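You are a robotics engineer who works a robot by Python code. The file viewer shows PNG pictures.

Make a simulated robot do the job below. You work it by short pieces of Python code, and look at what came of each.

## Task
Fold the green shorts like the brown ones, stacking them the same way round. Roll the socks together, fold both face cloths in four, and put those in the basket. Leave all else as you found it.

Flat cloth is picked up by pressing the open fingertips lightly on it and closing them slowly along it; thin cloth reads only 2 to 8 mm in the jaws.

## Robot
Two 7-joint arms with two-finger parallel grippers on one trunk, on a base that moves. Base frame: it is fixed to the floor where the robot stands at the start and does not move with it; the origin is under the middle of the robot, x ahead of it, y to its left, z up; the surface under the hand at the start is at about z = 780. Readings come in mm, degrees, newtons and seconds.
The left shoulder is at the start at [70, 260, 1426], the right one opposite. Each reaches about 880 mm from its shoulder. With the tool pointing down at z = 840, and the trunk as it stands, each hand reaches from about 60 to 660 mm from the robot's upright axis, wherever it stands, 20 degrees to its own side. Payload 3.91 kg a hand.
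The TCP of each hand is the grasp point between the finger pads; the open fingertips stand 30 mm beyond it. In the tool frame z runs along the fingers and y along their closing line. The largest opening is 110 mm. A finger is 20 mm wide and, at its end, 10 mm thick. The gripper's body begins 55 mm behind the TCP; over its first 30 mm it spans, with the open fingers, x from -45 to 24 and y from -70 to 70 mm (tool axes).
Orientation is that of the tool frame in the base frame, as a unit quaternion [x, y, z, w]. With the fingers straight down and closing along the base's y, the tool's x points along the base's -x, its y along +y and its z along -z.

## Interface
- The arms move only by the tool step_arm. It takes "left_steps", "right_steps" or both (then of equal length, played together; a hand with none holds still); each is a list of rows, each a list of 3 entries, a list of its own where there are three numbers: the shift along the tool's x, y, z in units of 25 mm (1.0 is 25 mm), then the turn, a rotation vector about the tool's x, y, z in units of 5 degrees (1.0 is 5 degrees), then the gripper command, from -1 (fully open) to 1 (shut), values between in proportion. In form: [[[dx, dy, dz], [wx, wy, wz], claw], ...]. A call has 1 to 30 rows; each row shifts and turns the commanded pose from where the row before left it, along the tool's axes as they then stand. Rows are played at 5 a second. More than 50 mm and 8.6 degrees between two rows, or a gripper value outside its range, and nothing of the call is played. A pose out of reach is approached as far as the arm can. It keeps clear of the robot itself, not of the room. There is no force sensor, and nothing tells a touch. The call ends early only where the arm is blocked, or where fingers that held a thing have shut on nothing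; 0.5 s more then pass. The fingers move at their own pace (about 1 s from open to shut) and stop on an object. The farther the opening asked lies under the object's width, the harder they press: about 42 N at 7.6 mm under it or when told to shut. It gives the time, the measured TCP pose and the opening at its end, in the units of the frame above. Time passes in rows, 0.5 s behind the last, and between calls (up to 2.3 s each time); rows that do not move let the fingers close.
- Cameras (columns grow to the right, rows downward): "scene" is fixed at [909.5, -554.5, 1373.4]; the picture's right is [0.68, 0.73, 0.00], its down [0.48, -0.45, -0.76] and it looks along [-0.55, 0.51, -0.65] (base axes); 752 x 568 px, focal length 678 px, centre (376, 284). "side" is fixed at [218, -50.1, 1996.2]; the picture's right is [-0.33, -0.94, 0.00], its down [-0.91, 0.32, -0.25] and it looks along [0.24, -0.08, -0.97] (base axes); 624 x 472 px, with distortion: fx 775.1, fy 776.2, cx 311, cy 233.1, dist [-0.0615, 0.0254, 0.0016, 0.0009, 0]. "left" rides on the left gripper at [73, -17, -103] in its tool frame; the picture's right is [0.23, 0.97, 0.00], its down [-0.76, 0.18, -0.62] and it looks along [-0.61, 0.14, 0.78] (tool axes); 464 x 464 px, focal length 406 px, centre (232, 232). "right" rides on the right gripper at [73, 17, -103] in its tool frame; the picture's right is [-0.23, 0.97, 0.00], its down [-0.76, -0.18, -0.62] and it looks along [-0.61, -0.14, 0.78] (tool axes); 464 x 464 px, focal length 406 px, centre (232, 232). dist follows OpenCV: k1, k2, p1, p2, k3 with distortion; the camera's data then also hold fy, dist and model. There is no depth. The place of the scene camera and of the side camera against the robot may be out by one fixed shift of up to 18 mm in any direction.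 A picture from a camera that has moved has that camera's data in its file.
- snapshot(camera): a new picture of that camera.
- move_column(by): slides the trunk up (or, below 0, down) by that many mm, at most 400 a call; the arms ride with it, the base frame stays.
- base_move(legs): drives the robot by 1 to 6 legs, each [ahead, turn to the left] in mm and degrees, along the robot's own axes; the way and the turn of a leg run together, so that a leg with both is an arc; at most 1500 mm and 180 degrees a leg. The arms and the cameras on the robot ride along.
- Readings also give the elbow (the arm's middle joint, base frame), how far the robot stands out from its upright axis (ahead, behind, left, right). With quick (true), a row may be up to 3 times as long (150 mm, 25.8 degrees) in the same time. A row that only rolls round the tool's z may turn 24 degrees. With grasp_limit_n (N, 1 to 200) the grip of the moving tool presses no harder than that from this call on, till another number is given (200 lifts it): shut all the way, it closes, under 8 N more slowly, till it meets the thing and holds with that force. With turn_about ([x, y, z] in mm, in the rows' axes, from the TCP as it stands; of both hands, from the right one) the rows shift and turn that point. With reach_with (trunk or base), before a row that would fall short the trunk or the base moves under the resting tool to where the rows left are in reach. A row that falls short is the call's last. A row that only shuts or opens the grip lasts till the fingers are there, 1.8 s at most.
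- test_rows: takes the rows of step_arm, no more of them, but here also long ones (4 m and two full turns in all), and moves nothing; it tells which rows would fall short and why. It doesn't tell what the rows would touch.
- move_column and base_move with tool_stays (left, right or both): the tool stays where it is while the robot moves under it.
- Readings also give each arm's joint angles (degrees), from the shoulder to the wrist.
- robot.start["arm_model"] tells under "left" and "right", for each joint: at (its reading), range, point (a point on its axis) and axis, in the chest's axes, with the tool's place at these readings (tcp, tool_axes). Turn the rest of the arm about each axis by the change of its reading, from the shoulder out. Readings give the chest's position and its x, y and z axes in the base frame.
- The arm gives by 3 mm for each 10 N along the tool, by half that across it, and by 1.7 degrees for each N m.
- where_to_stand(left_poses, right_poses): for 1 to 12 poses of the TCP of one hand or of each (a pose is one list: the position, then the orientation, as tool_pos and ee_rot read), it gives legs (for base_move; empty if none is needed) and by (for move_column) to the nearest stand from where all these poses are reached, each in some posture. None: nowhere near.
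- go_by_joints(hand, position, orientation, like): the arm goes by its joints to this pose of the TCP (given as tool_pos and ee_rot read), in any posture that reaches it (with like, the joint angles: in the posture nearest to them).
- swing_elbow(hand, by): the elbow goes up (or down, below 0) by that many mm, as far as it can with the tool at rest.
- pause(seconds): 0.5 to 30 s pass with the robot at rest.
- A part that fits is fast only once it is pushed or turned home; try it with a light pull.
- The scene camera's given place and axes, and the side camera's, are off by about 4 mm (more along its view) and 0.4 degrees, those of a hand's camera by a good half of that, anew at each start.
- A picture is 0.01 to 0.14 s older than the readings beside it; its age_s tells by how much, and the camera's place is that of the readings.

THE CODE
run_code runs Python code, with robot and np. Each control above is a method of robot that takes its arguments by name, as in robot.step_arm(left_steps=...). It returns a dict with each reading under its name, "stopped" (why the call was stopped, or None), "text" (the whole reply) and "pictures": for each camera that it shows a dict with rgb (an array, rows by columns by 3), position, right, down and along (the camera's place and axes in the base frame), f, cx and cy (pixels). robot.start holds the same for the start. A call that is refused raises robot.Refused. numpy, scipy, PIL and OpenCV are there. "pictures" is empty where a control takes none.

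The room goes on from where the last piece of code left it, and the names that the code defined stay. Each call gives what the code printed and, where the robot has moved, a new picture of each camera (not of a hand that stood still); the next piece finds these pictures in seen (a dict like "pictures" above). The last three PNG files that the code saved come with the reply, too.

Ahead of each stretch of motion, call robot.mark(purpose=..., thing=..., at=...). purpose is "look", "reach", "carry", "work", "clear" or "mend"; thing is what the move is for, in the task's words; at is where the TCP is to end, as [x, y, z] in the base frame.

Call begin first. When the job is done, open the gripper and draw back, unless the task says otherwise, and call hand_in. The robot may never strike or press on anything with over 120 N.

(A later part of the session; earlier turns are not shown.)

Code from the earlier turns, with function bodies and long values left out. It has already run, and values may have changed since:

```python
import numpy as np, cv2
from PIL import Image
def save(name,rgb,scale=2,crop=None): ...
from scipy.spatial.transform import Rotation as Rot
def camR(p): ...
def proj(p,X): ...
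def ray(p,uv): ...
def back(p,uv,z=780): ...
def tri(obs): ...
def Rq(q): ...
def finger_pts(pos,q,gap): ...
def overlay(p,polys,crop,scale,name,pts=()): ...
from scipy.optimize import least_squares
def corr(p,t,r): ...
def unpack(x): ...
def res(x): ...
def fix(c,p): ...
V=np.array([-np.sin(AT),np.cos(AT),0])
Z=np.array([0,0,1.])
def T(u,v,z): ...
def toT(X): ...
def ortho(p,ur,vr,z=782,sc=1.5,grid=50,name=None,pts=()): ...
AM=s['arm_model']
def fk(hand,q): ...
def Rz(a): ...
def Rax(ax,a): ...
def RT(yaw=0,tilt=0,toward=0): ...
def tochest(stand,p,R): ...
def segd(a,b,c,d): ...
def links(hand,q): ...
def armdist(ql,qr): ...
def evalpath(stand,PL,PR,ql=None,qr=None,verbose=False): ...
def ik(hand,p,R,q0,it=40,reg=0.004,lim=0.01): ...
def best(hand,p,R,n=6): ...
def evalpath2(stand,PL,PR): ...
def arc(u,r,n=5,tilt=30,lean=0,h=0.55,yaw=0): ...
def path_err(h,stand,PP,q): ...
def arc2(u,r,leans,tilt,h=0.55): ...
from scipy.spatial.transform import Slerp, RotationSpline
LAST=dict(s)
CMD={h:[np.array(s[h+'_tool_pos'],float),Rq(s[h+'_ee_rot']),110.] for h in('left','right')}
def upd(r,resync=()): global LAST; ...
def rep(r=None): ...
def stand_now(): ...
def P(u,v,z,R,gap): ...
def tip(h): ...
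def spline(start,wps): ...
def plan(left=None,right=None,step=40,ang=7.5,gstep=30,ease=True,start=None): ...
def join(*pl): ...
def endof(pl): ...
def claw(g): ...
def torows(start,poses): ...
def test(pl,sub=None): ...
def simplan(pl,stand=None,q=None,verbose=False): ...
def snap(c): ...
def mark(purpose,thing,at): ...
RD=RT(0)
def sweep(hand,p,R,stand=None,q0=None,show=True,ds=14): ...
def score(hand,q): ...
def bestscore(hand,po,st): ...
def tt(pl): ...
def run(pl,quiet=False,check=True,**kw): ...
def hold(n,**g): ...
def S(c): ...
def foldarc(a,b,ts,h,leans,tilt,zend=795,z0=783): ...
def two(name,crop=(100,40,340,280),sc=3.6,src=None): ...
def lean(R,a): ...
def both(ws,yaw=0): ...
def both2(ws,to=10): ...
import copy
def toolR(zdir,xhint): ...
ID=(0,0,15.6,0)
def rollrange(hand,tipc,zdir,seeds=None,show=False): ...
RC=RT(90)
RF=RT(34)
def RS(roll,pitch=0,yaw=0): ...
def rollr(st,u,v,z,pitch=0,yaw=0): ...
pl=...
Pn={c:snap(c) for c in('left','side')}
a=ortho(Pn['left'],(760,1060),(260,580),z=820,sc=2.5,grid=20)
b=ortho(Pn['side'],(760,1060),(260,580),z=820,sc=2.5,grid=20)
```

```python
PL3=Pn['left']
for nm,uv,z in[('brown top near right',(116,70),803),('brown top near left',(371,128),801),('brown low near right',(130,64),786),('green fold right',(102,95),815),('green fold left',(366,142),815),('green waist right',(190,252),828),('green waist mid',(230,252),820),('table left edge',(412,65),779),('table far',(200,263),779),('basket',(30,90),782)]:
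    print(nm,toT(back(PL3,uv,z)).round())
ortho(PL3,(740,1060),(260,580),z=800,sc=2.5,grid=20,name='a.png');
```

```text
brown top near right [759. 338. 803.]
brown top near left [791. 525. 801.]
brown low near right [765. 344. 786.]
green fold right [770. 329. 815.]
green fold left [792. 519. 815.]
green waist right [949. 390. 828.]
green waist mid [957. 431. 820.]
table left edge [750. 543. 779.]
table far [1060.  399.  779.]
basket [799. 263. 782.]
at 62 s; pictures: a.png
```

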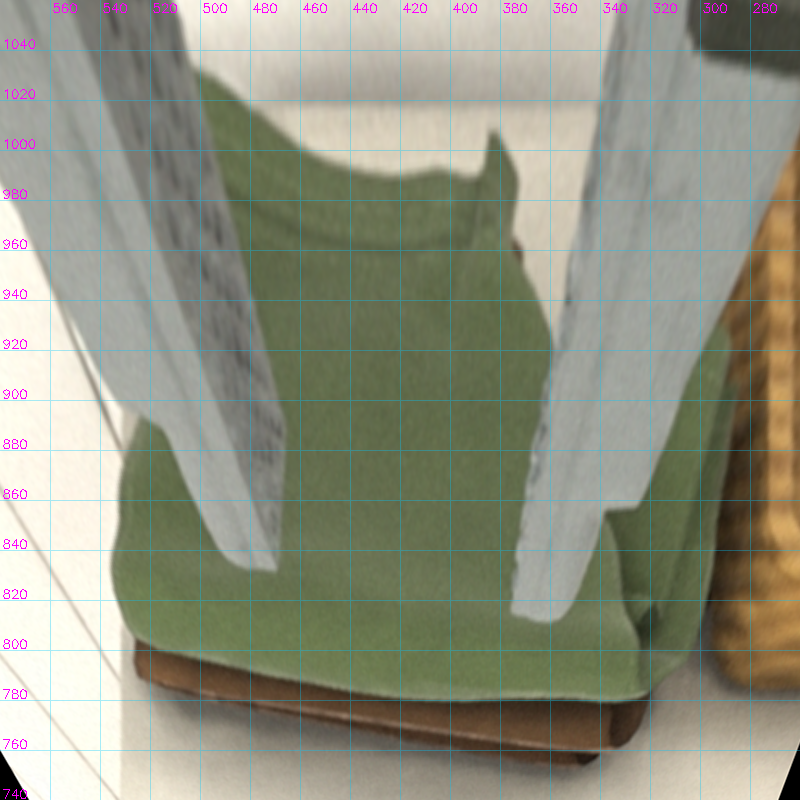

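```python
upd(LAST,['left','right'])
Rp=lean(RD,10)
pl=plan(left=[P(715,425,850,lean(RT(-3),14),90),P(738,428,788,Rp,100)],step=40)
ps=plan(left=[P(785,428,788,Rp,100)],step=10,start=endof(pl))
print(tt(join(pl,ps)))
mark('mend','brown shorts',ps['left'][-1][0])
r=run(join(pl,ps))
PL4=snap('left')
ortho(PL4,(740,1060),(260,580),z=800,sc=2.5,grid=20,name='a.png');
```

```text
every row is in reach
left tip(u,v,z) [783.9 426.6 789.8] err [-1.  -0.9  1.8] angerr 1.0 gap 100.3 q [ 46.  20. -75.  60. -52. -34.  97.] elbow [ 547.  554. 1174.]
right tip(u,v,z) [789.3 158.9 924.6] err [ 0.5 -0.6  0.3] angerr 0.1 gap 47.3 q [ 13.  -7. -15.  96. -45. -97. -27.] elbow [ 512.  -38. 1065.]
t 64.5 stand [296. 126.] 11.6 chest z 1424.6 stopped None
at 65 s; pictures: scene, left, side, a.png
```

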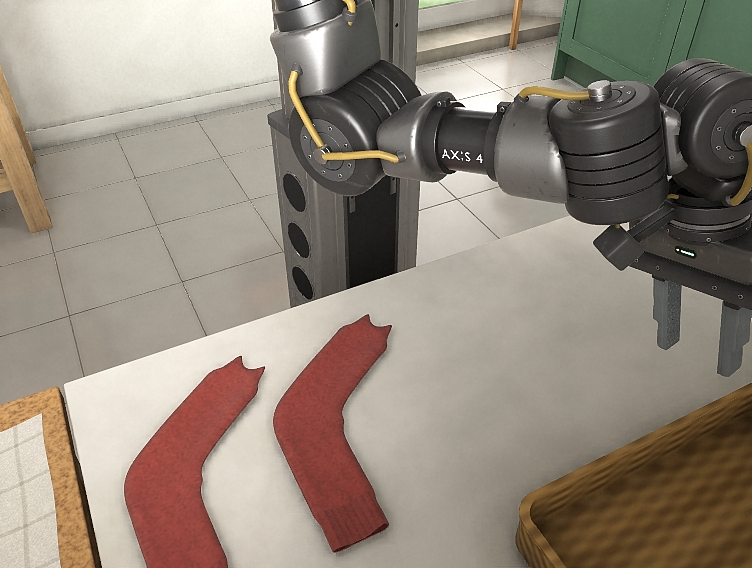

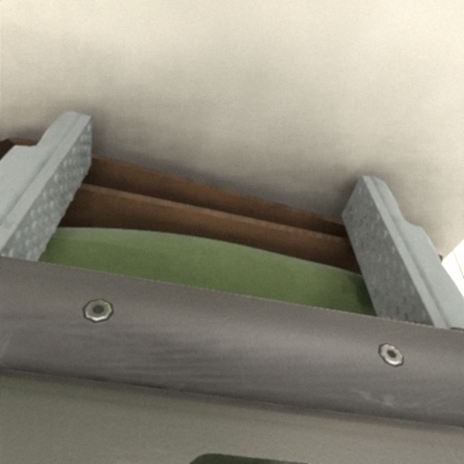

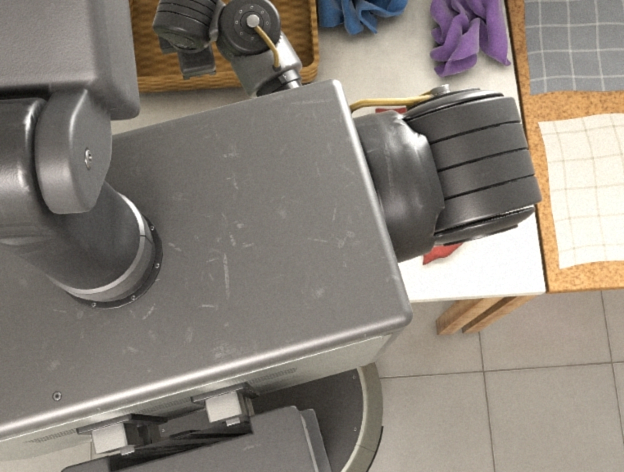

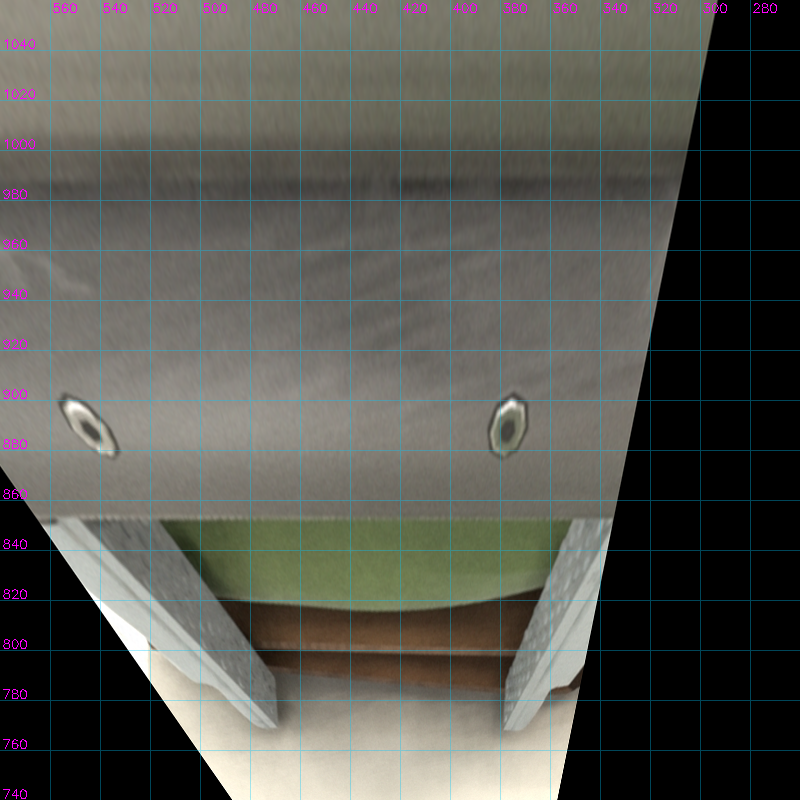

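```python
ps=plan(left=[P(791,428,788,Rp,100)],step=6,ease=False)
pl=plan(left=[P(755,425,800,Rp,100),P(690,395,920,lean(RT(2),18),100)],step=[25,45],start=endof(ps))
print(tt(join(ps,pl)))
mark('mend','brown shorts',ps['left'][-1][0]);run(ps,quiet=True)
mark('clear','brown shorts',pl['left'][-1][0]);r=run(pl)
PL4=snap('left')
ortho(PL4,(740,1060),(260,580),z=802,sc=2.5,grid=20,name='a.png');save('b.png',PL4['rgb'],2.5,(0,0,464,320))
```

```text
every row is in reach
left tip(u,v,z) [690.2 394.8 919.8] err [ 0.3 -0.1 -0.1] angerr 0.4 gap 100.1 q [ 49.  33. -79. 110. -76. -51. 144.] elbow [ 522.  625. 1208.]
right tip(u,v,z) [790.  159.4 924.3] err [ 1.3 -0.1  0. ] angerr 0.2 gap 47.3 q [ 13.  -7. -15.  96. -45. -97. -27.] elbow [ 512.  -38. 1065.]
t 67.5 stand [296. 126.] 11.6 chest z 1424.6 stopped None
at 68 s; pictures: scene, left, side, a.png, b.png
```

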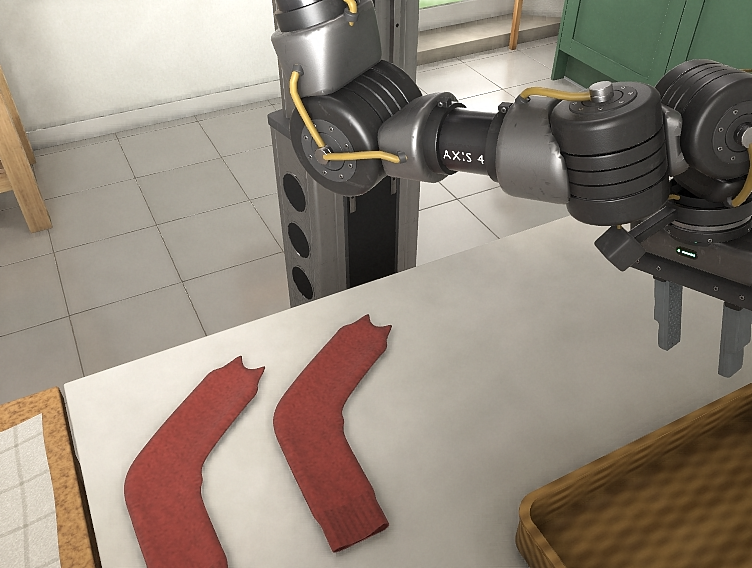

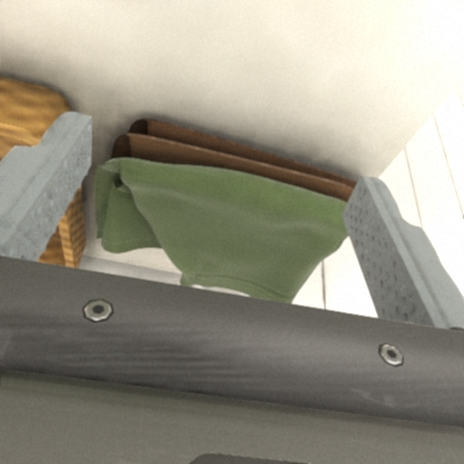

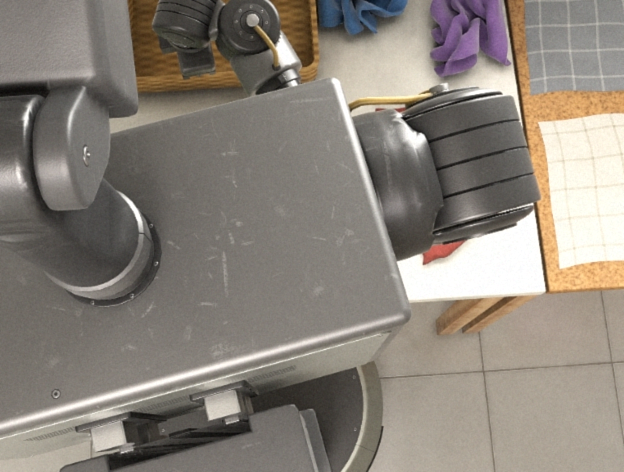

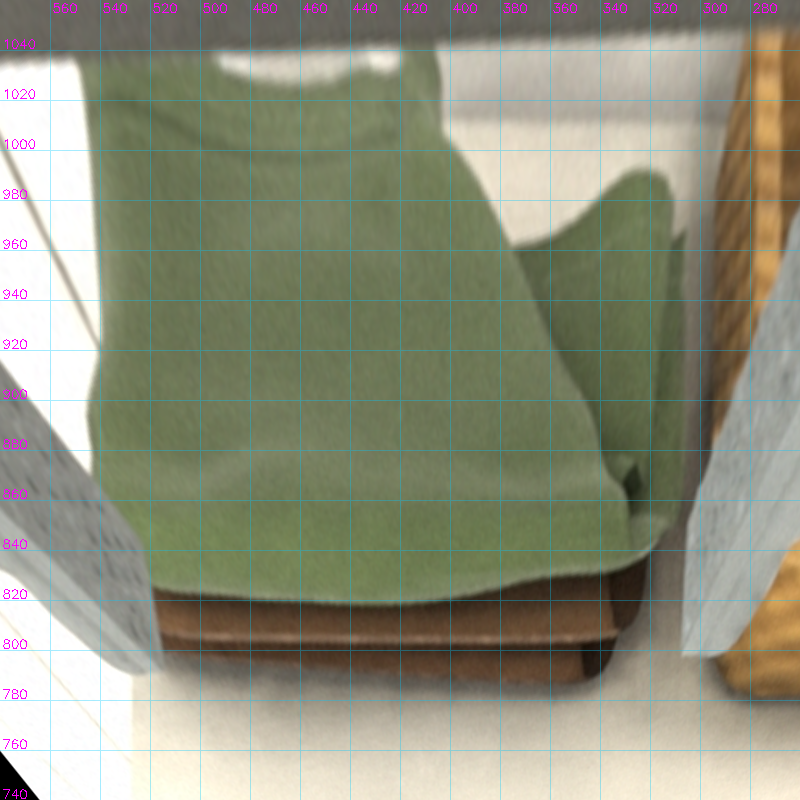

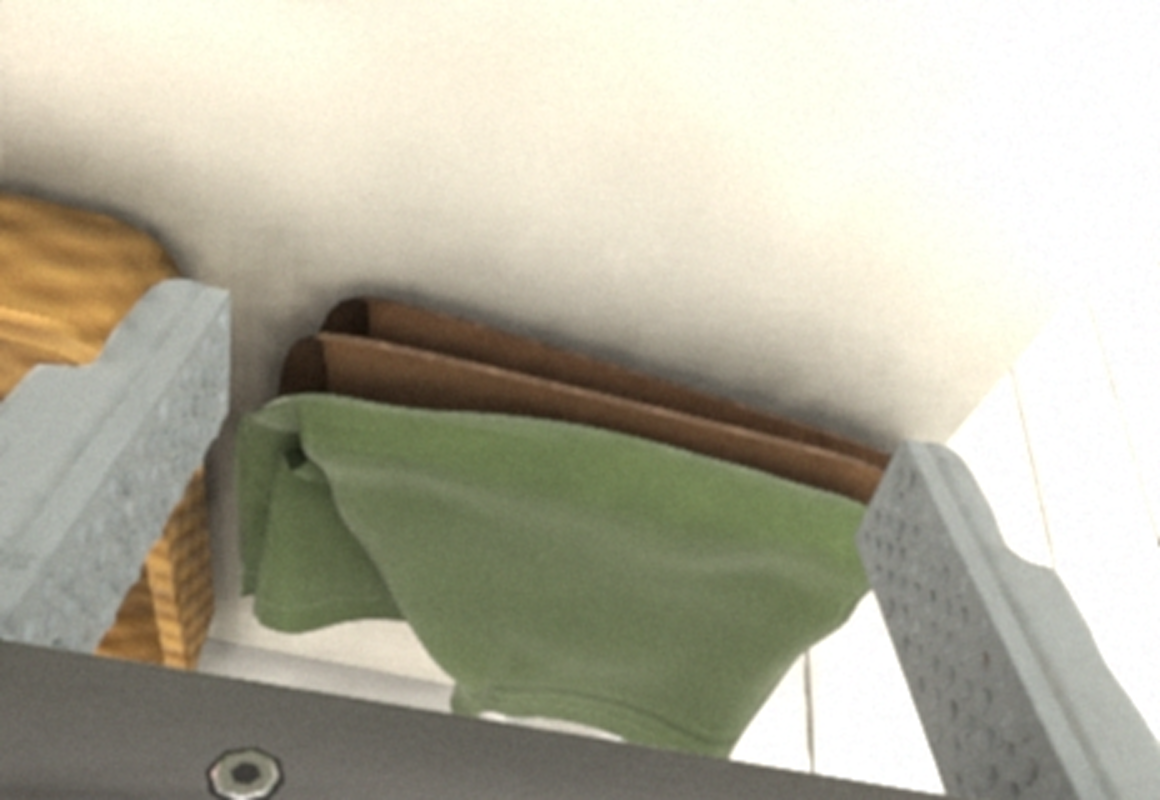

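```python
def simlegs(legs,st=None):
    u,v,h=(st or stand_now())[:3];tr=[(u,v,h)]
    for d,t in legs:
        for k in range(20):
            a=np.radians(h+t/40);u+=d/20*np.cos(a);v+=d/20*np.sin(a);h+=t/20;tr.append((u,v,h))
    return np.array(tr)
def clear(tr,legs_=((452,-337),(448,-404),(460,512))):
    dl=min(np.hypot(tr[:,0]-a,tr[:,1]-b).min() for a,b in legs_)-283-32
    a=np.radians(tr[:,2]);col=max((tr[:,0]+x*np.cos(a)-y*np.sin(a)).max() for x in(-60,-260) for y in(-110,110))
    return round(dl),round(414-col)
def solvelegs(goal,f,x0):
    r=least_squares(lambda x:np.r_[simlegs(f(x))[-1]-goal],x0);return [[round(float(a),1),round(float(b),1)] for a,b in f(r.x)]
legs=solvelegs((225,-100,-2),lambda x:[[-30,x[0]],[x[1],0],[-30,x[2]]],[65,-180,-80]);print(legs,clear(simlegs(legs)))
def relpose(st_to,po):
    "the pose that rides to po when the base goes from here to st_to"
    a=stand_now();B=Rz(a[2]-st_to[2]);return (T(a[0],a[1],0)+B@(po[0]-T(st_to[0],st_to[1],0)),B@po[1],po[2])
SS=(225,-100,-2,1425)
Lp=relpose(SS,P(520,-130,865,lean(RT(30),10),40));Rp_=relpose(SS,P(717,-297,900,RT(90),48))
print(toT(Lp[0]),toT(Rp_[0]))
pl=plan(left=[P(625,280,890,lean(RT(15),14),70),Lp],right=[P(805,105,915,lean(RT(100),8),48),Rp_],step=45,ang=8);print(tt(pl));print(simplan(pl))
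```

```text
[[-30.0, 70.4], [-193.9, 0.0], [-30.0, -84.0]] (7, 40)
[581.09809389 169.10284044 894.54423259] [816.90652159  54.33330961 930.        ]
left hand would fall short: row 3, 4, 5, 6, 7, 8 (row 3: joint 5, 7 at its end (1 is at the shoulder); short by 18.0 mm and 2.0 degrees; another posture of the arm reaches the last pose; with reach_with the robot looks for a place from which the rows are in reach)
(26, 199, {'left': array([  3.39572262,   0.39095396, -51.49916513, 101.19278335,
       -36.12865084, -98.70930937, 119.14260487]), 'right': array([  14.92634723,   -3.33118097,   -8.79926792,   90.08566554,
         -3.43498084, -105.37791048,  -79.33619082])})
at 68 s; pictures: scene, side
```

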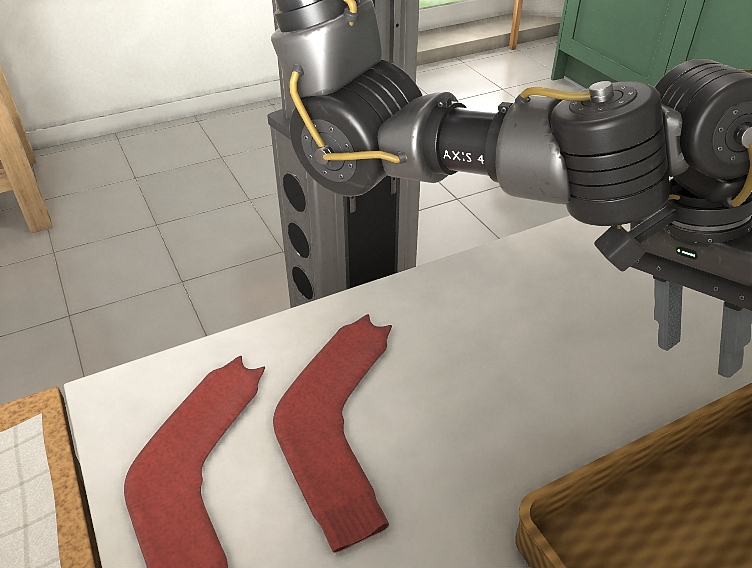

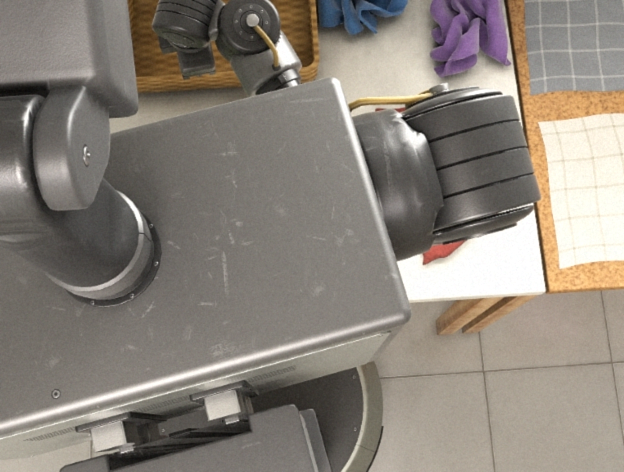

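```python
legs=solvelegs((210,-85,-2),lambda x:[[-40,x[0]],[x[1],0],[-40,x[2]]],[65,-180,-80]);print(legs,clear(simlegs(legs)))
mark('reach','socks',T(702,-168,954))
r=robot.base_move(legs=legs);upd(r,['left','right']);rep(r)
Pn={c:snap(c) for c in('left','right','side','scene')}
ortho(Pn['scene'],(420,780),(-380,60),z=784,sc=2.5,grid=20,name='a.png');ortho(Pn['side'],(380,1000),(-560,600),z=800,name='b.png');
```

```text
[[-40.0, 68.8], [-167.2, 0.0], [-40.0, -82.4]] (27, 49)
left tip(u,v,z) [416.6 363.8 919.9] err [0. 0. 0.] angerr 0.0 gap 100.1 q [ 49.  33. -79. 110. -76. -51. 144.] elbow [ 149.  464. 1208.]
right tip(u,v,z) [629.3 222.8 923.9] err [0. 0. 0.] angerr 0.0 gap 47.3 q [ 13.  -7. -15.  96. -45. -97. -27.] elbow [ 506.  -93. 1066.]
t 77.8 stand [232. -75.] 45.1 chest z 1424.6 stopped stopped in leg 3: the robot was blocked (the scanner: something stands in the base's way); the commanded pose is now the measured one
at 78 s; pictures: scene, right, left, side, a.png, b.png
```

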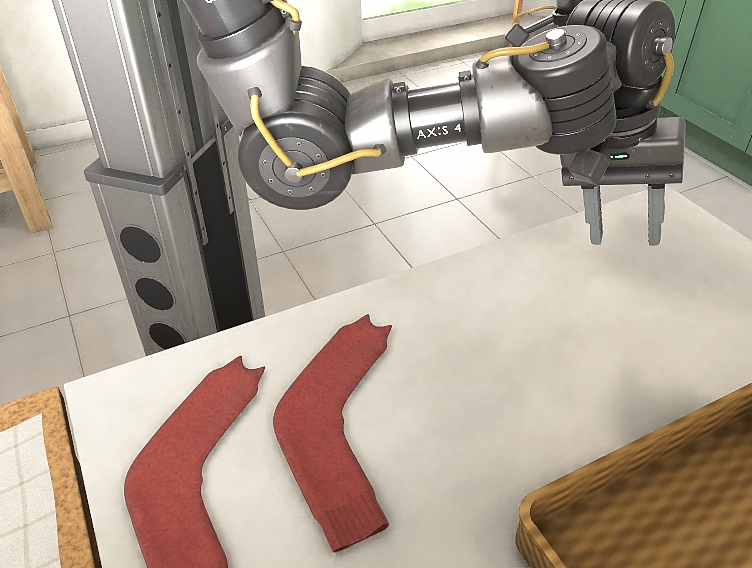

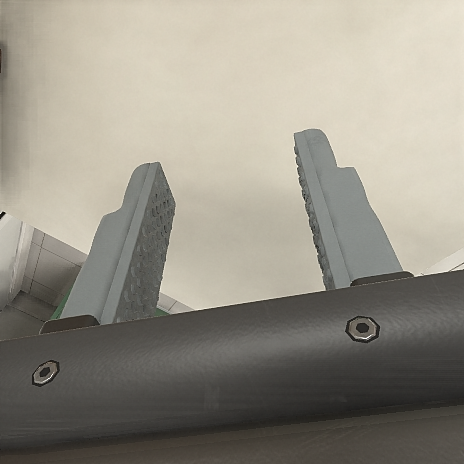

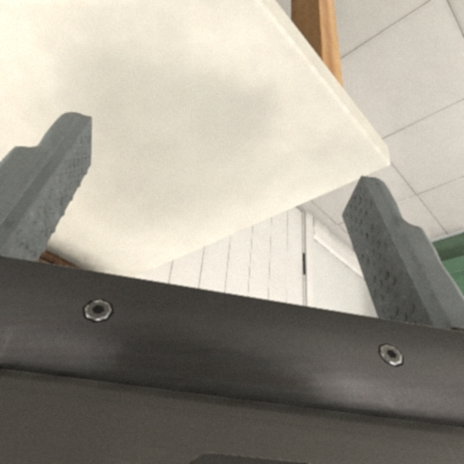

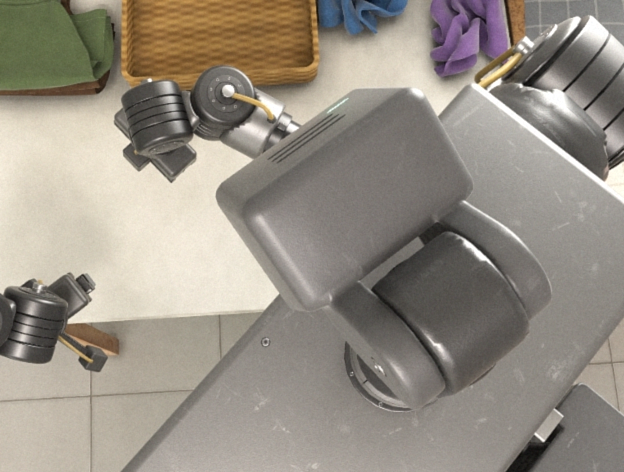

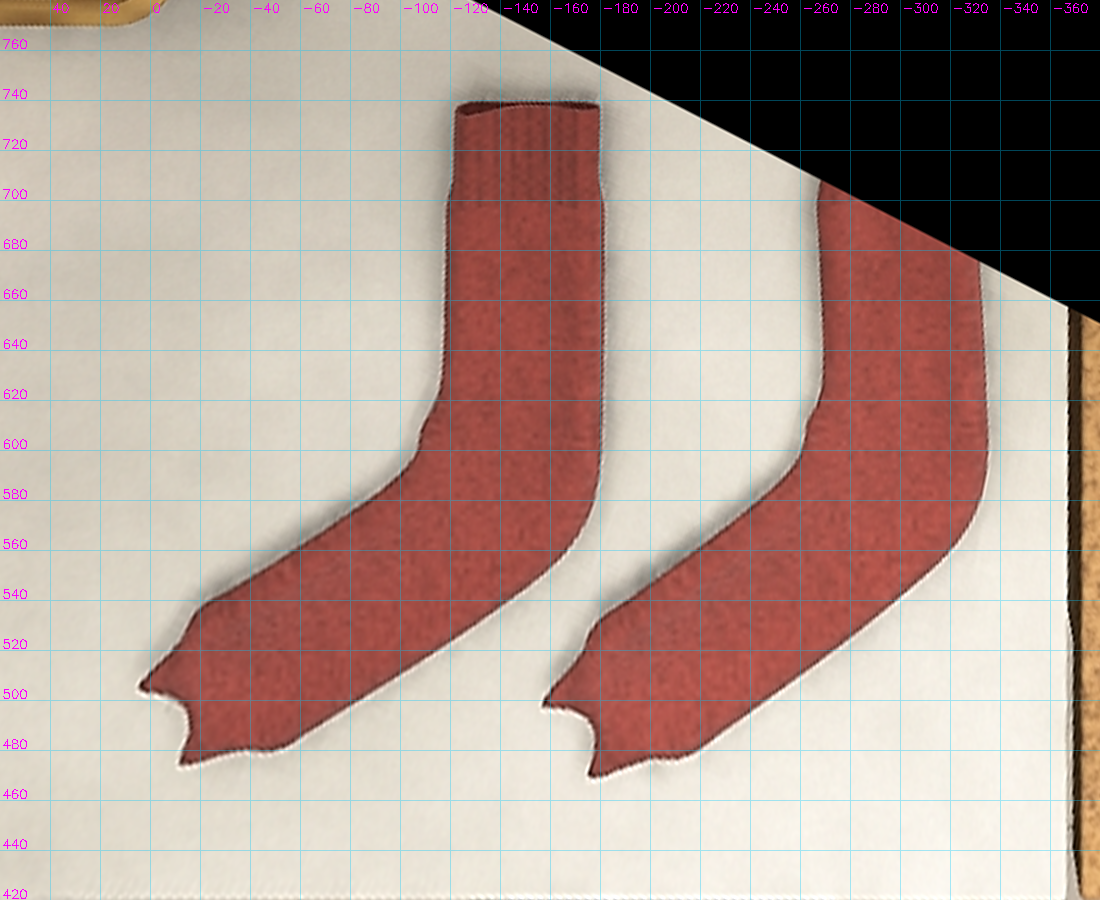

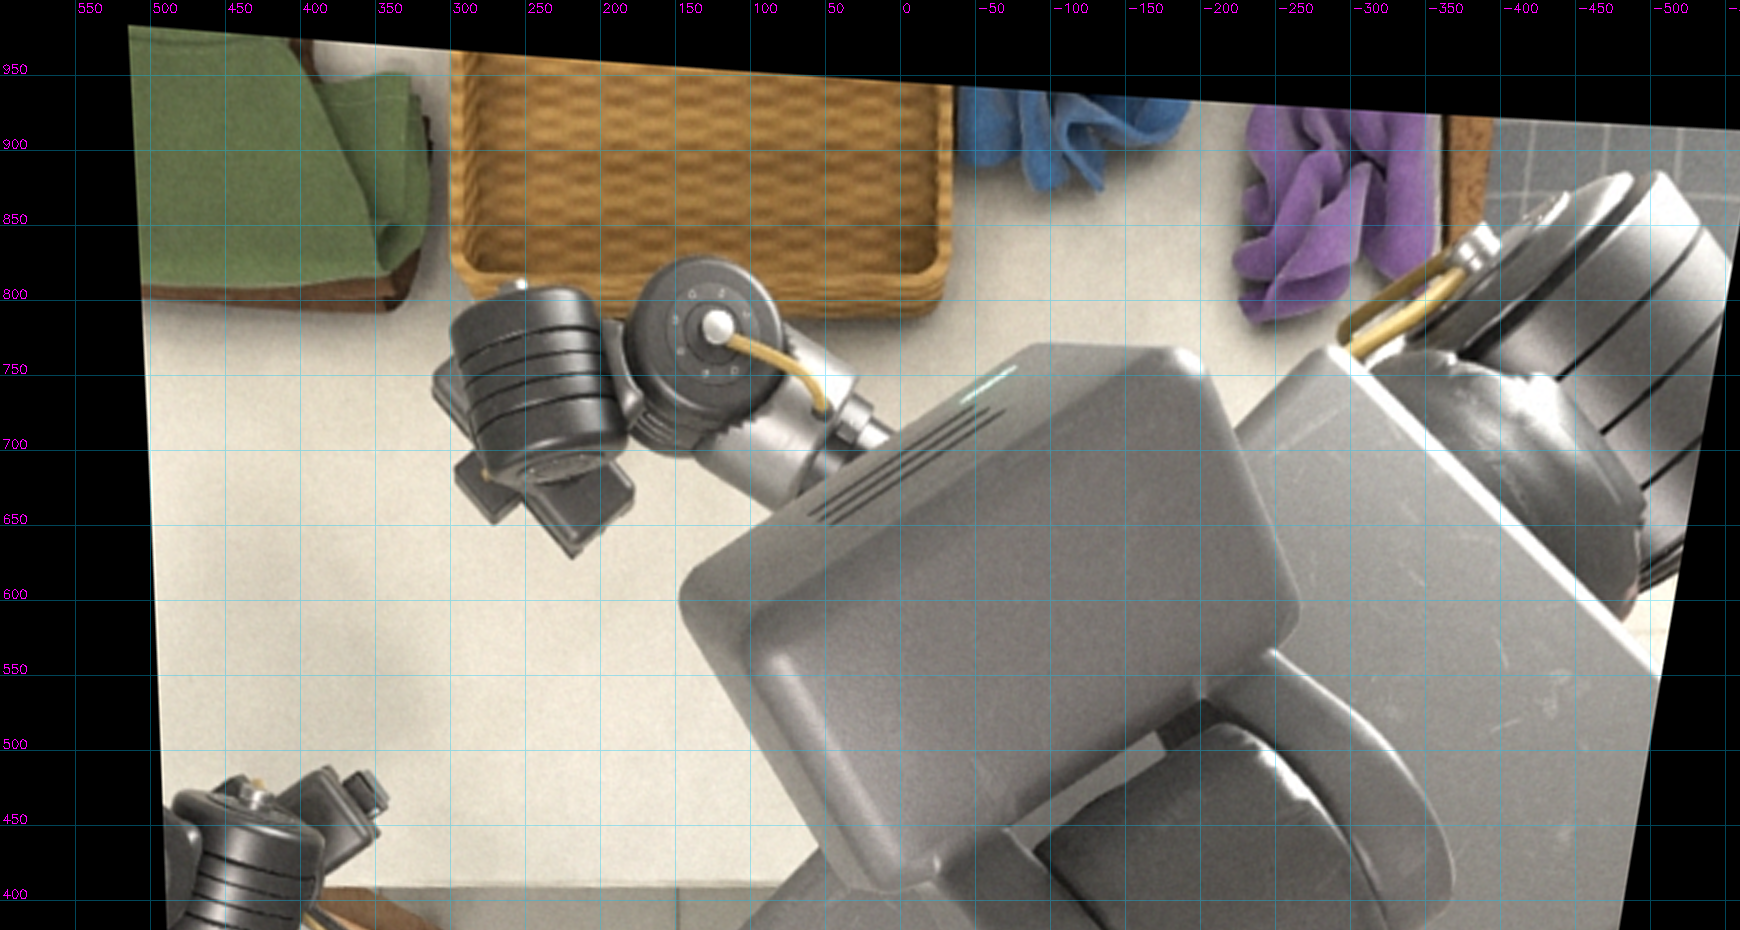

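```python
print(r['text'])
mark('reach','socks',T(725,-160,954))
r=robot.base_move(legs=[[0,-47]]);upd(r,['left','right']);rep(r)
```

```text
t: 77.8
left_tool_pos: [490.2, 235.7, 948.4]
left_ee_rot: [-0.167, 0.973, 0.02, 0.155]
left_finger_gap: 100.1
left_joint angles: [48.6, 32.6, -78.6, 110.0, -76.5, -51.4, 144.2]
left_elbow: [268.0, 407.0, 1208.0]
right_tool_pos: [660.0, 40.6, 952.9]
right_ee_rot: [0.843, -0.522, 0.045, -0.121]
right_finger_gap: 47.3
right_joint angles: [12.7, -6.7, -15.2, 95.8, -44.8, -97.0, -27.1]
right_elbow: [462.0, -226.0, 1066.0]
trunk travel left (down, up): [-935.0, 5.0]
robot x, y, heading: [203.3, -134.6, 29.5]
stands out: [530.0, 280.0, 510.0, 320.0]
chest position: [201.5, -134.8, 1424.6]
chest axes: [[0.87, 0.4931, -0.0002], [-0.4931, 0.87, -0.0001], [0.0001, 0.0002, 1.0]]
stopped in leg 3: the robot was blocked (the scanner: something stands in the base's way); the commanded pose is now the measured one
left tip(u,v,z) [680.4  84.8 920.2] err [0. 0. 0.] angerr 0.0 gap 100.1 q [ 49.  33. -78. 110. -76. -51. 144.] elbow [ 573.  350. 1208.]
right tip(u,v,z) [ 720.6 -167.7  923.6] err [0. 0. 0.] angerr 0.0 gap 47.3 q [ 13.  -7. -15.  96. -45. -97. -27.] elbow [ 404. -291. 1066.]
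t 80.7 stand [230. -75.] -2.1 chest z 1424.6 stopped None
at 81 s; pictures: scene, right, left, side
```

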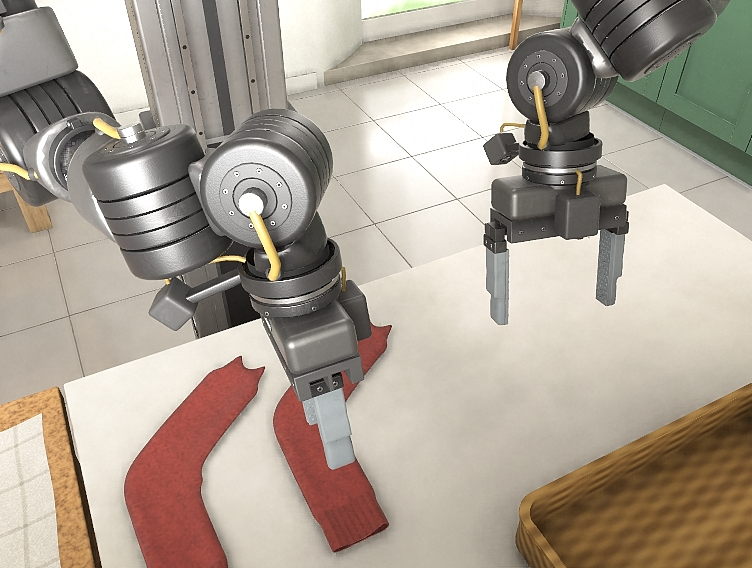

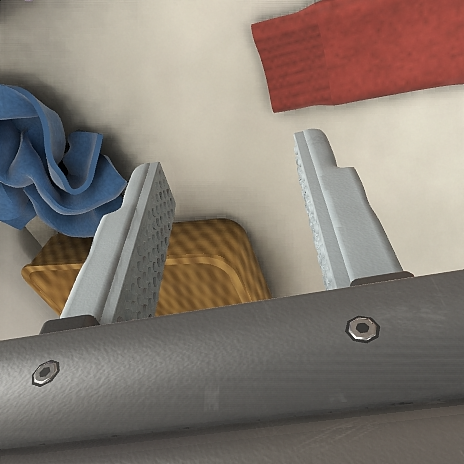

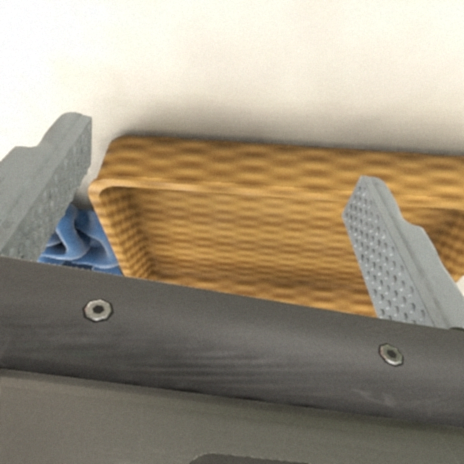

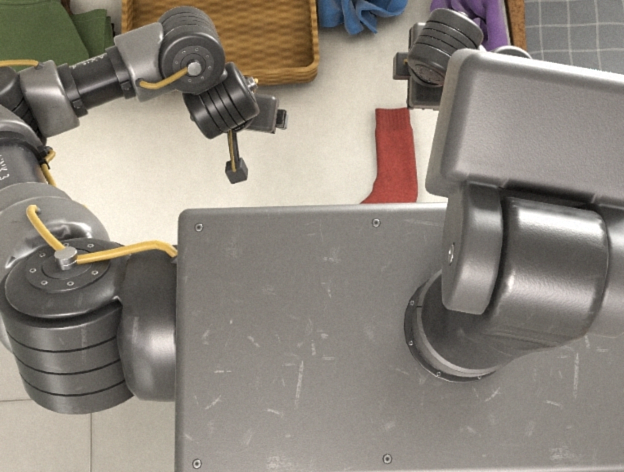

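```python
RC2=RT(92);RF2=RT(37.5)
fd2=np.array([np.cos(np.radians(127.5)),np.sin(np.radians(127.5))])  # toward the toe
notch2=np.array([486.,-175.5]);f2=notch2-42*fd2;print(f2)
Rw=[P(716,-255,880,lean(RT(92,3,-90),8),44),P(713,-297,815,RC2,42)]
for nm,Lw in {'a':[P(590,-50,850,lean(RT(-5),8),60),P(*f2,815,RF2,38)],'b':[P(560,-110,840,lean(RT(-15),5),50),P(*f2,815,RF2,38)],'c':[P(600,-40,840,lean(RT(10),5),50),P(*f2,815,RF2,38)]}.items():
    pl=plan(left=Lw,right=Rw,step=45,ang=8);print(nm,tt(pl),simplan(pl))
sweep('left',*P(*f2,815,RF2,38)[:2]);
```

```text
[ 511.56798002 -208.82084029]
a left hand would fall short: row 6, 7, 8, 9, 10, 11 (row 6: joint 5, 7 at its end (1 is at the shoulder); short by 19.0 mm and 5.0 degrees; the last pose is in reach with the trunk moved by -350.0 mm; with reach_with the robot looks for a place from which the rows are in reach) (11, 127, {'left': array([ 10.63442318, -13.74308044, -54.33225466,  71.52999154,
       -34.5644846 , -88.5878504 , 129.6577901 ]), 'right': array([ 13.90778586,  -0.82785465,  -2.89724713,  76.25012577,
       -26.34496773, -90.21404908, -64.75218362])})
b left hand would fall short: row 10, 11, 12, 13 (row 10: the arm would meet the robot's body; short by 10.0 mm and 4.0 degrees; the last pose is in reach with the trunk moved by -350.0 mm; with reach_with the robot looks for a place from which the rows are in reach) (0, 123, {'left': array([ 10.41096955, -13.67236658, -54.49778822,  71.79229763,
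       -32.98366381, -88.7048404 , 128.22605004]), 'right': array([ 13.52809885,  -1.02702463,  -3.6528655 ,  76.75736561,
       -21.48966859, -90.35768874, -68.82726695])})
c left hand would fall short: row 5, 6, 7, 8, 9 (row 5: joint 5, 7 at its end (1 is at the shoulder); short by 34.0 mm and 5.0 degrees; the last pose is in reach with the trunk moved by -350.0 mm; with reach_with the robot looks for a place from which the rows are in reach) (9, 129, {'left': array([ 10.64127477, -13.74524792, -54.32747539,  71.52195161,
       -34.61183944, -88.58420308, 129.70085411]), 'right': array([ 14.19750969,  -0.68043578,  -2.44888635,  75.85959752,
       -29.51777224, -90.09573278, -62.04957715])})
   [  5 -21 -64  66  57 -85  48] elbow [ 116  100 -341] margin 2
   [  6 -18 -65  69  48 -87  58] elbow [ 120  114 -347] margin 4
   [  6 -17 -65  71  38 -88  67] elbow [ 123  125 -351] margin 6
   [  7 -15 -64  73  28 -89  76] elbow [ 126  134 -354] margin 7
   [  7 -14 -63  74  18 -89  85] elbow [ 128  141 -356] margin 8
   [  7 -14 -61  74   7 -90  94] elbow [ 131  145 -357] margin 9
   [  8 -13 -59  74  -4 -90 103] elbow [ 135  148 -357] margin 9
   [  8 -13 -57  74 -14 -90 112] elbow [ 140  149 -356] margin 9
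   [  9 -13 -56  73 -25 -89 121] elbow [ 146  148 -354] margin 9
   [ 11 -14 -54  71 -35 -89 130] elbow [ 155  146 -352] margin 9
   [ 12 -14 -54  69 -45 -88 139] elbow [ 165  143 -348] margin 8
   [ 15 -15 -54  67 -54 -86 149] elbow [ 178  139 -343] margin 8
   [ 18 -15 -56  64 -62 -83 159] elbow [ 194  135 -336] margin 7
   [ 21 -16 -60  62 -69 -79 169] elbow [ 213  132 -327] margin 3
at 81 s; pictures: scene, side
```

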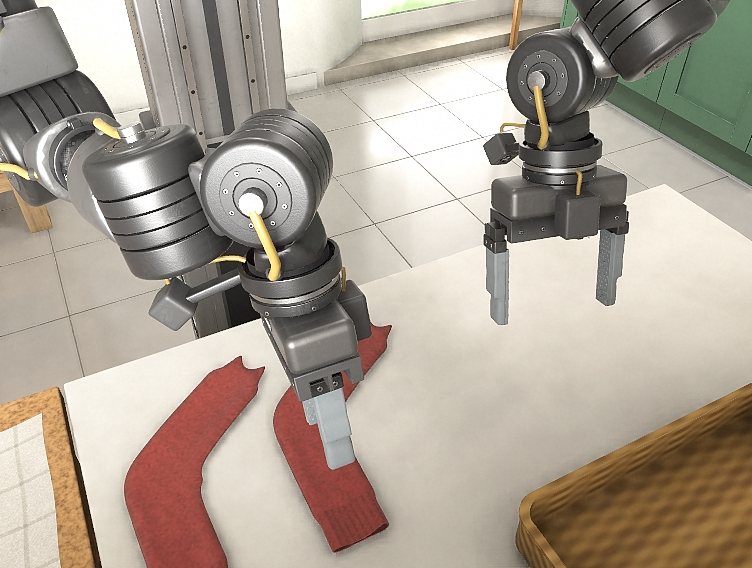

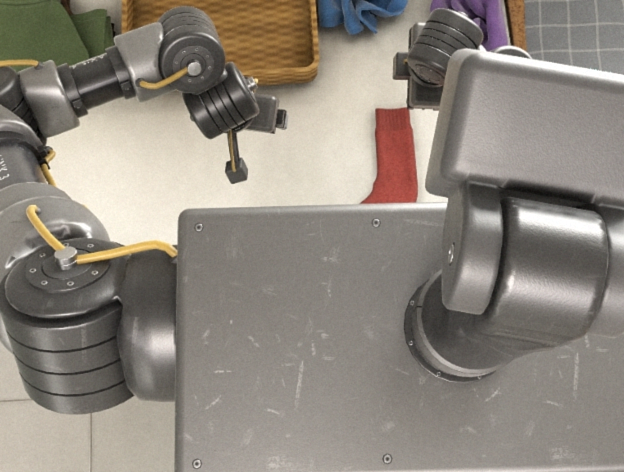

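```python
for cl,tl in[(127.5,25),(150,25),(165,25),(180,25)]:
    for flip in(0,-180):
        Rf=RT(cl-90+flip,tl,cl-90)
        mid=Slerp([0,1],Rot.from_matrix([CMD['left'][1],Rf]))(.5).as_matrix()
        pl=plan(left=[P(590,-60,865,mid,60),P(*f2,815,Rf,38),P(*f2,783,Rf,38)],right=Rw+[P(713,-297,783,RC2,42)],step=45,ang=8)
        p2=plan(left=[P(512,-190,825,Rf,0),P(515,-60,825,Rf,0),P(516,-46,790,Rf,0)],right=[P(700,-280,825,RC2,0),P(697,-165,825,RC2,0),P(695,-151,790,RC2,0)],step=45,start=endof(pl))
        o=simplan(join(pl,p2));print(cl,flip,len(pl['left']),len(p2['left']),tt(join(pl,p2))[:230],o[:2])
```

```text
127.5 0 11 7 left hand would fall short: row 5, 6, 14, 15 (row 5: joint 5, 7 at its end (1 is at the shoulder); short by 39.0 mm and 7.0 degrees; another posture of the arm reaches the last pose; with reach_with the robot looks for a place fro (27, 179)
127.5 -180 19 7 every row is in reach (0, 171)
150 0 13 7 left hand would fall short: row 4, 5, 6, 7, 8, 15, 16 (row 4: joint 5, 7 at its end (1 is at the shoulder); short by 8.0 mm and 2.0 degrees; another posture of the arm reaches the last pose; with reach_with the robot looks for a p (17, 195)
150 -180 16 7 every row is in reach (0, 198)
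165 0 14 7 left hand would fall short: row 4, 5, 6, 7, 8, 9, 17, 18 (row 4: joint 5, 7 at its end (1 is at the shoulder); short by 10.0 mm and 3.0 degrees; another posture of the arm reaches the last pose; with reach_with the robot looks for (17, 201)
165 -180 14 7 every row is in reach (0, 207)
180 0 16 7 left hand would fall short: row 4, 5, 6, 7, 8, 9, 21 (row 4: joint 5, 7 at its end (1 is at the shoulder); short by 6.0 mm and 2.0 degrees; another posture of the arm reaches the last pose; with reach_with the robot looks for a pl (16, 203)
180 -180 12 7 every row is in reach (0, 213)
at 81 s; pictures: scene, side
```

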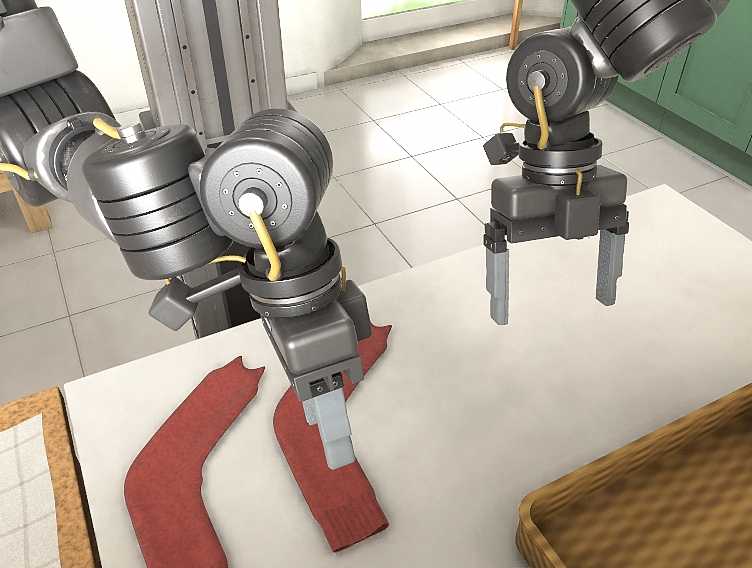

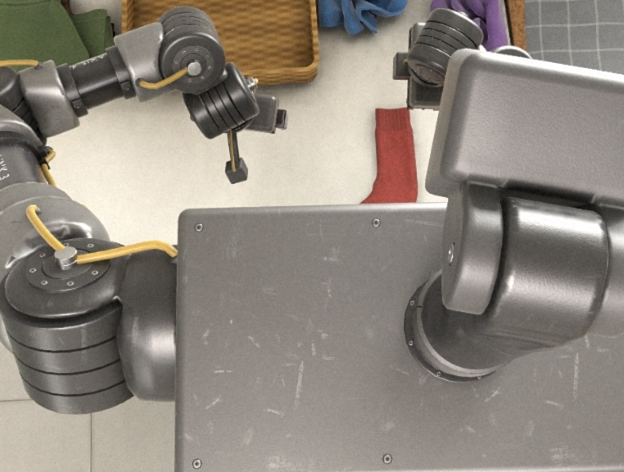

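```python
cl=140;RF2=RT(cl-270,23,cl-90);cd=np.array([np.cos(np.radians(cl)),np.sin(np.radians(cl))])
mid=Slerp([0,1],Rot.from_matrix([CMD['left'][1],RF2]))(.55).as_matrix()
pl=plan(left=[P(585,-70,868,mid,60),P(*f2,815,RF2,38)],right=Rw,step=45,ang=8.3)
p1=plan(left=[P(*f2,783,RF2,38)],right=[P(713,-297,780,RC2,42)],start=endof(pl));print(tt(join(pl,p1)))
mark('reach','socks',pl['right'][-1][0]);r=run(pl)
Pn={c:snap(c) for c in('left','right','scene')}
a=ortho(Pn['left'],(440,620),(-300,-120),z=785,sc=4,grid=20,pts=[f2+19*cd,f2-19*cd]);b=ortho(Pn['right'],(620,800),(-380,-200),z=785,sc=4,grid=20,pts=[(734,-296),(692,-298)])
Image.fromarray(np.hstack([a,b])).save('a.png')
```

```text
every row is in reach
left tip(u,v,z) [ 511.5 -207.5  814.9] err [ 0.1  1.1 -0.1] angerr 0.4 gap 36.7 q [  49.   -6. -104.   70.  -52.  -16.   30.] elbow [ 583.   98. 1174.]
right tip(u,v,z) [ 712.4 -296.6  815.3] err [-0.6  0.5  0.3] angerr 0.2 gap 41.3 q [ 16.   0.  -1.  73. -46. -89. -47.] elbow [ 426. -346. 1070.]
t 85.3 stand [230. -75.] -2.1 chest z 1424.9 stopped None
at 85 s; pictures: scene, right, left, side, a.png
```

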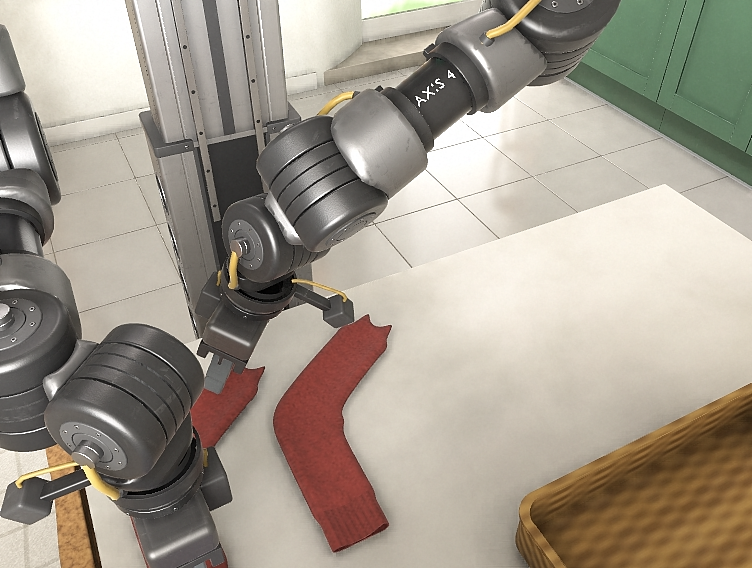

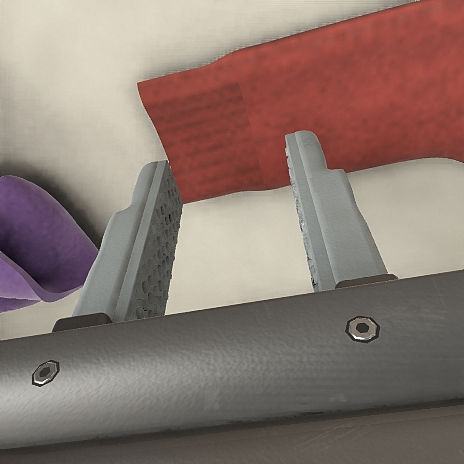

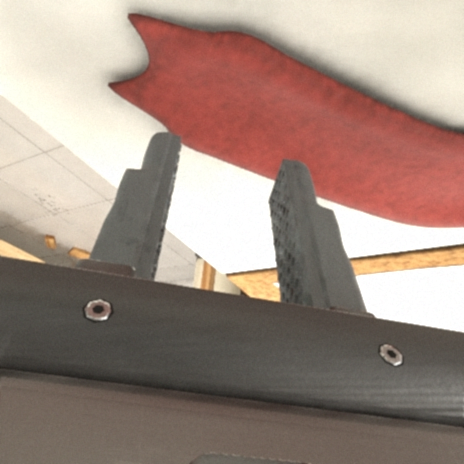

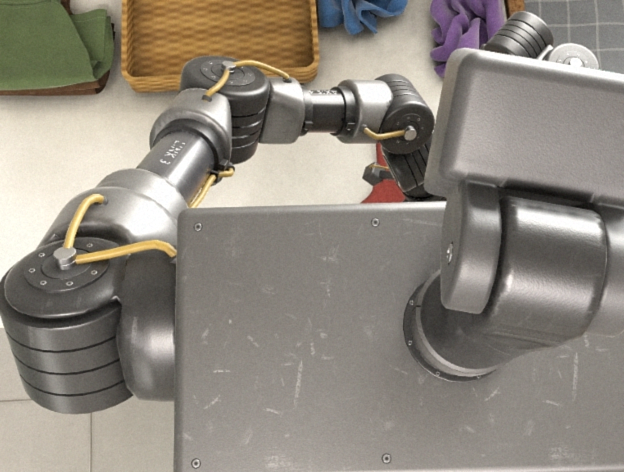

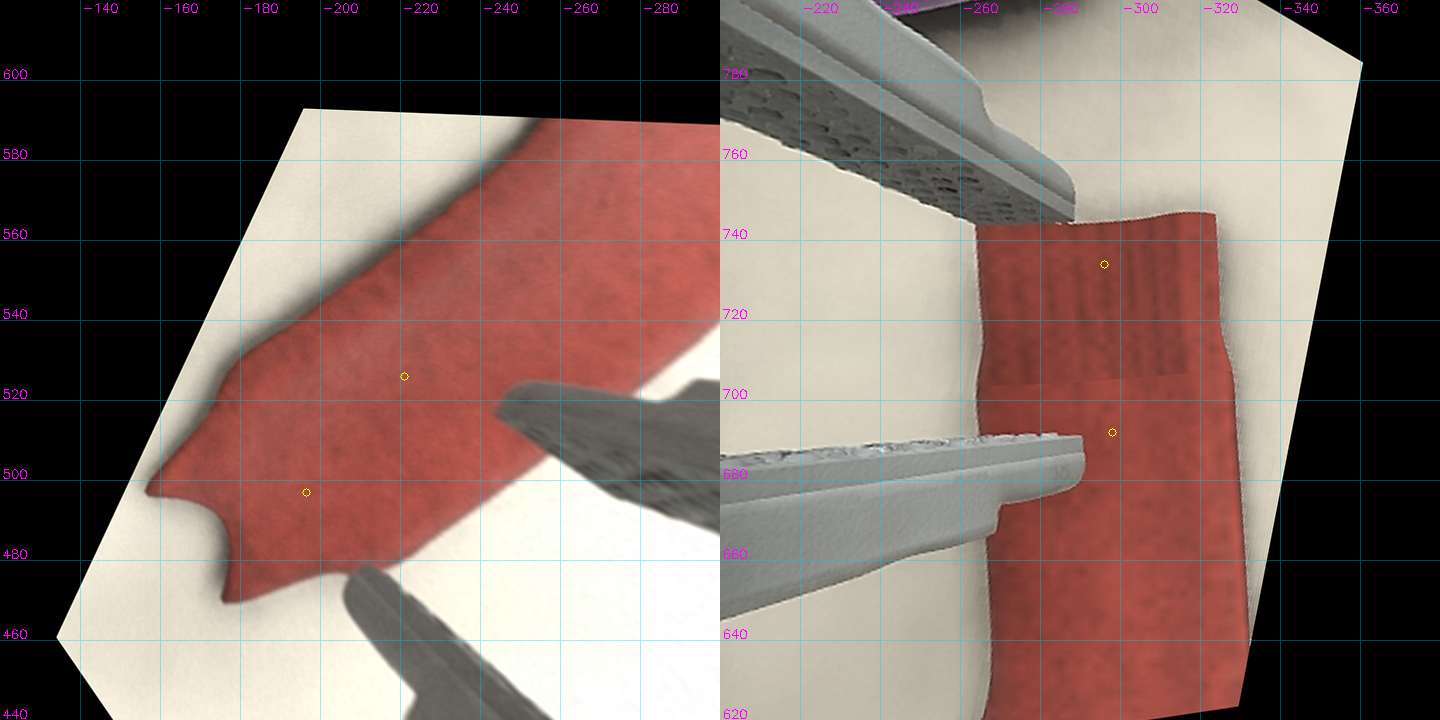

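```python
p1=plan(left=[P(*f2,793,RF2,38),P(*f2,784,RF2,38)],right=[P(715,-296,789,RC2,40),P(715,-296,780,RC2,40)],step=[15,5],ease=False)
mark('reach','socks',p1['right'][-1][0]);r=run(p1)
f2b=f2-16*cd
p2=plan(left=[P(*f2b,784.5,RF2,0)],right=[P(697,-296.6,780.5,RC2,0)],gstep=7,ease=False)
mark('work','socks',p2['right'][-1][0]);r=run(p2)
two('a.png',(60,0,400,320),2.6,{c:snap(c) for c in('left','right')})
```

```text
left tip(u,v,z) [ 510.8 -207.3  785.2] err [-0.7  1.5  1.2] angerr 0.4 gap 37.0 q [  46.   -8. -106.   63.  -49.  -13.   25.] elbow [ 570.   90. 1163.]
right tip(u,v,z) [ 715.1 -294.9  782.4] err [0.2 1.  2.4] angerr 0.3 gap 39.1 q [ 18.   4.  -9.  65. -42. -80. -46.] elbow [ 437. -364. 1076.]
t 86.7 stand [230. -75.] -2.1 chest z 1425.0 stopped None
left tip(u,v,z) [ 523.5 -216.9  785.1] err [-0.2  2.3  0.6] angerr 0.3 gap 3.1 q [  47.  -10. -106.   59.  -49.  -11.   24.] elbow [ 569.   78. 1167.]
right tip(u,v,z) [ 698.1 -295.7  782.6] err [0.8 0.9 2.1] angerr 0.5 gap 3.6 q [ 15.   4.  -8.  70. -43. -82. -45.] elbow [ 417. -364. 1068.]
t 88.5 stand [230. -75.] -2.1 chest z 1424.9 stopped None
at 89 s; pictures: scene, right, left, side, a.png
```

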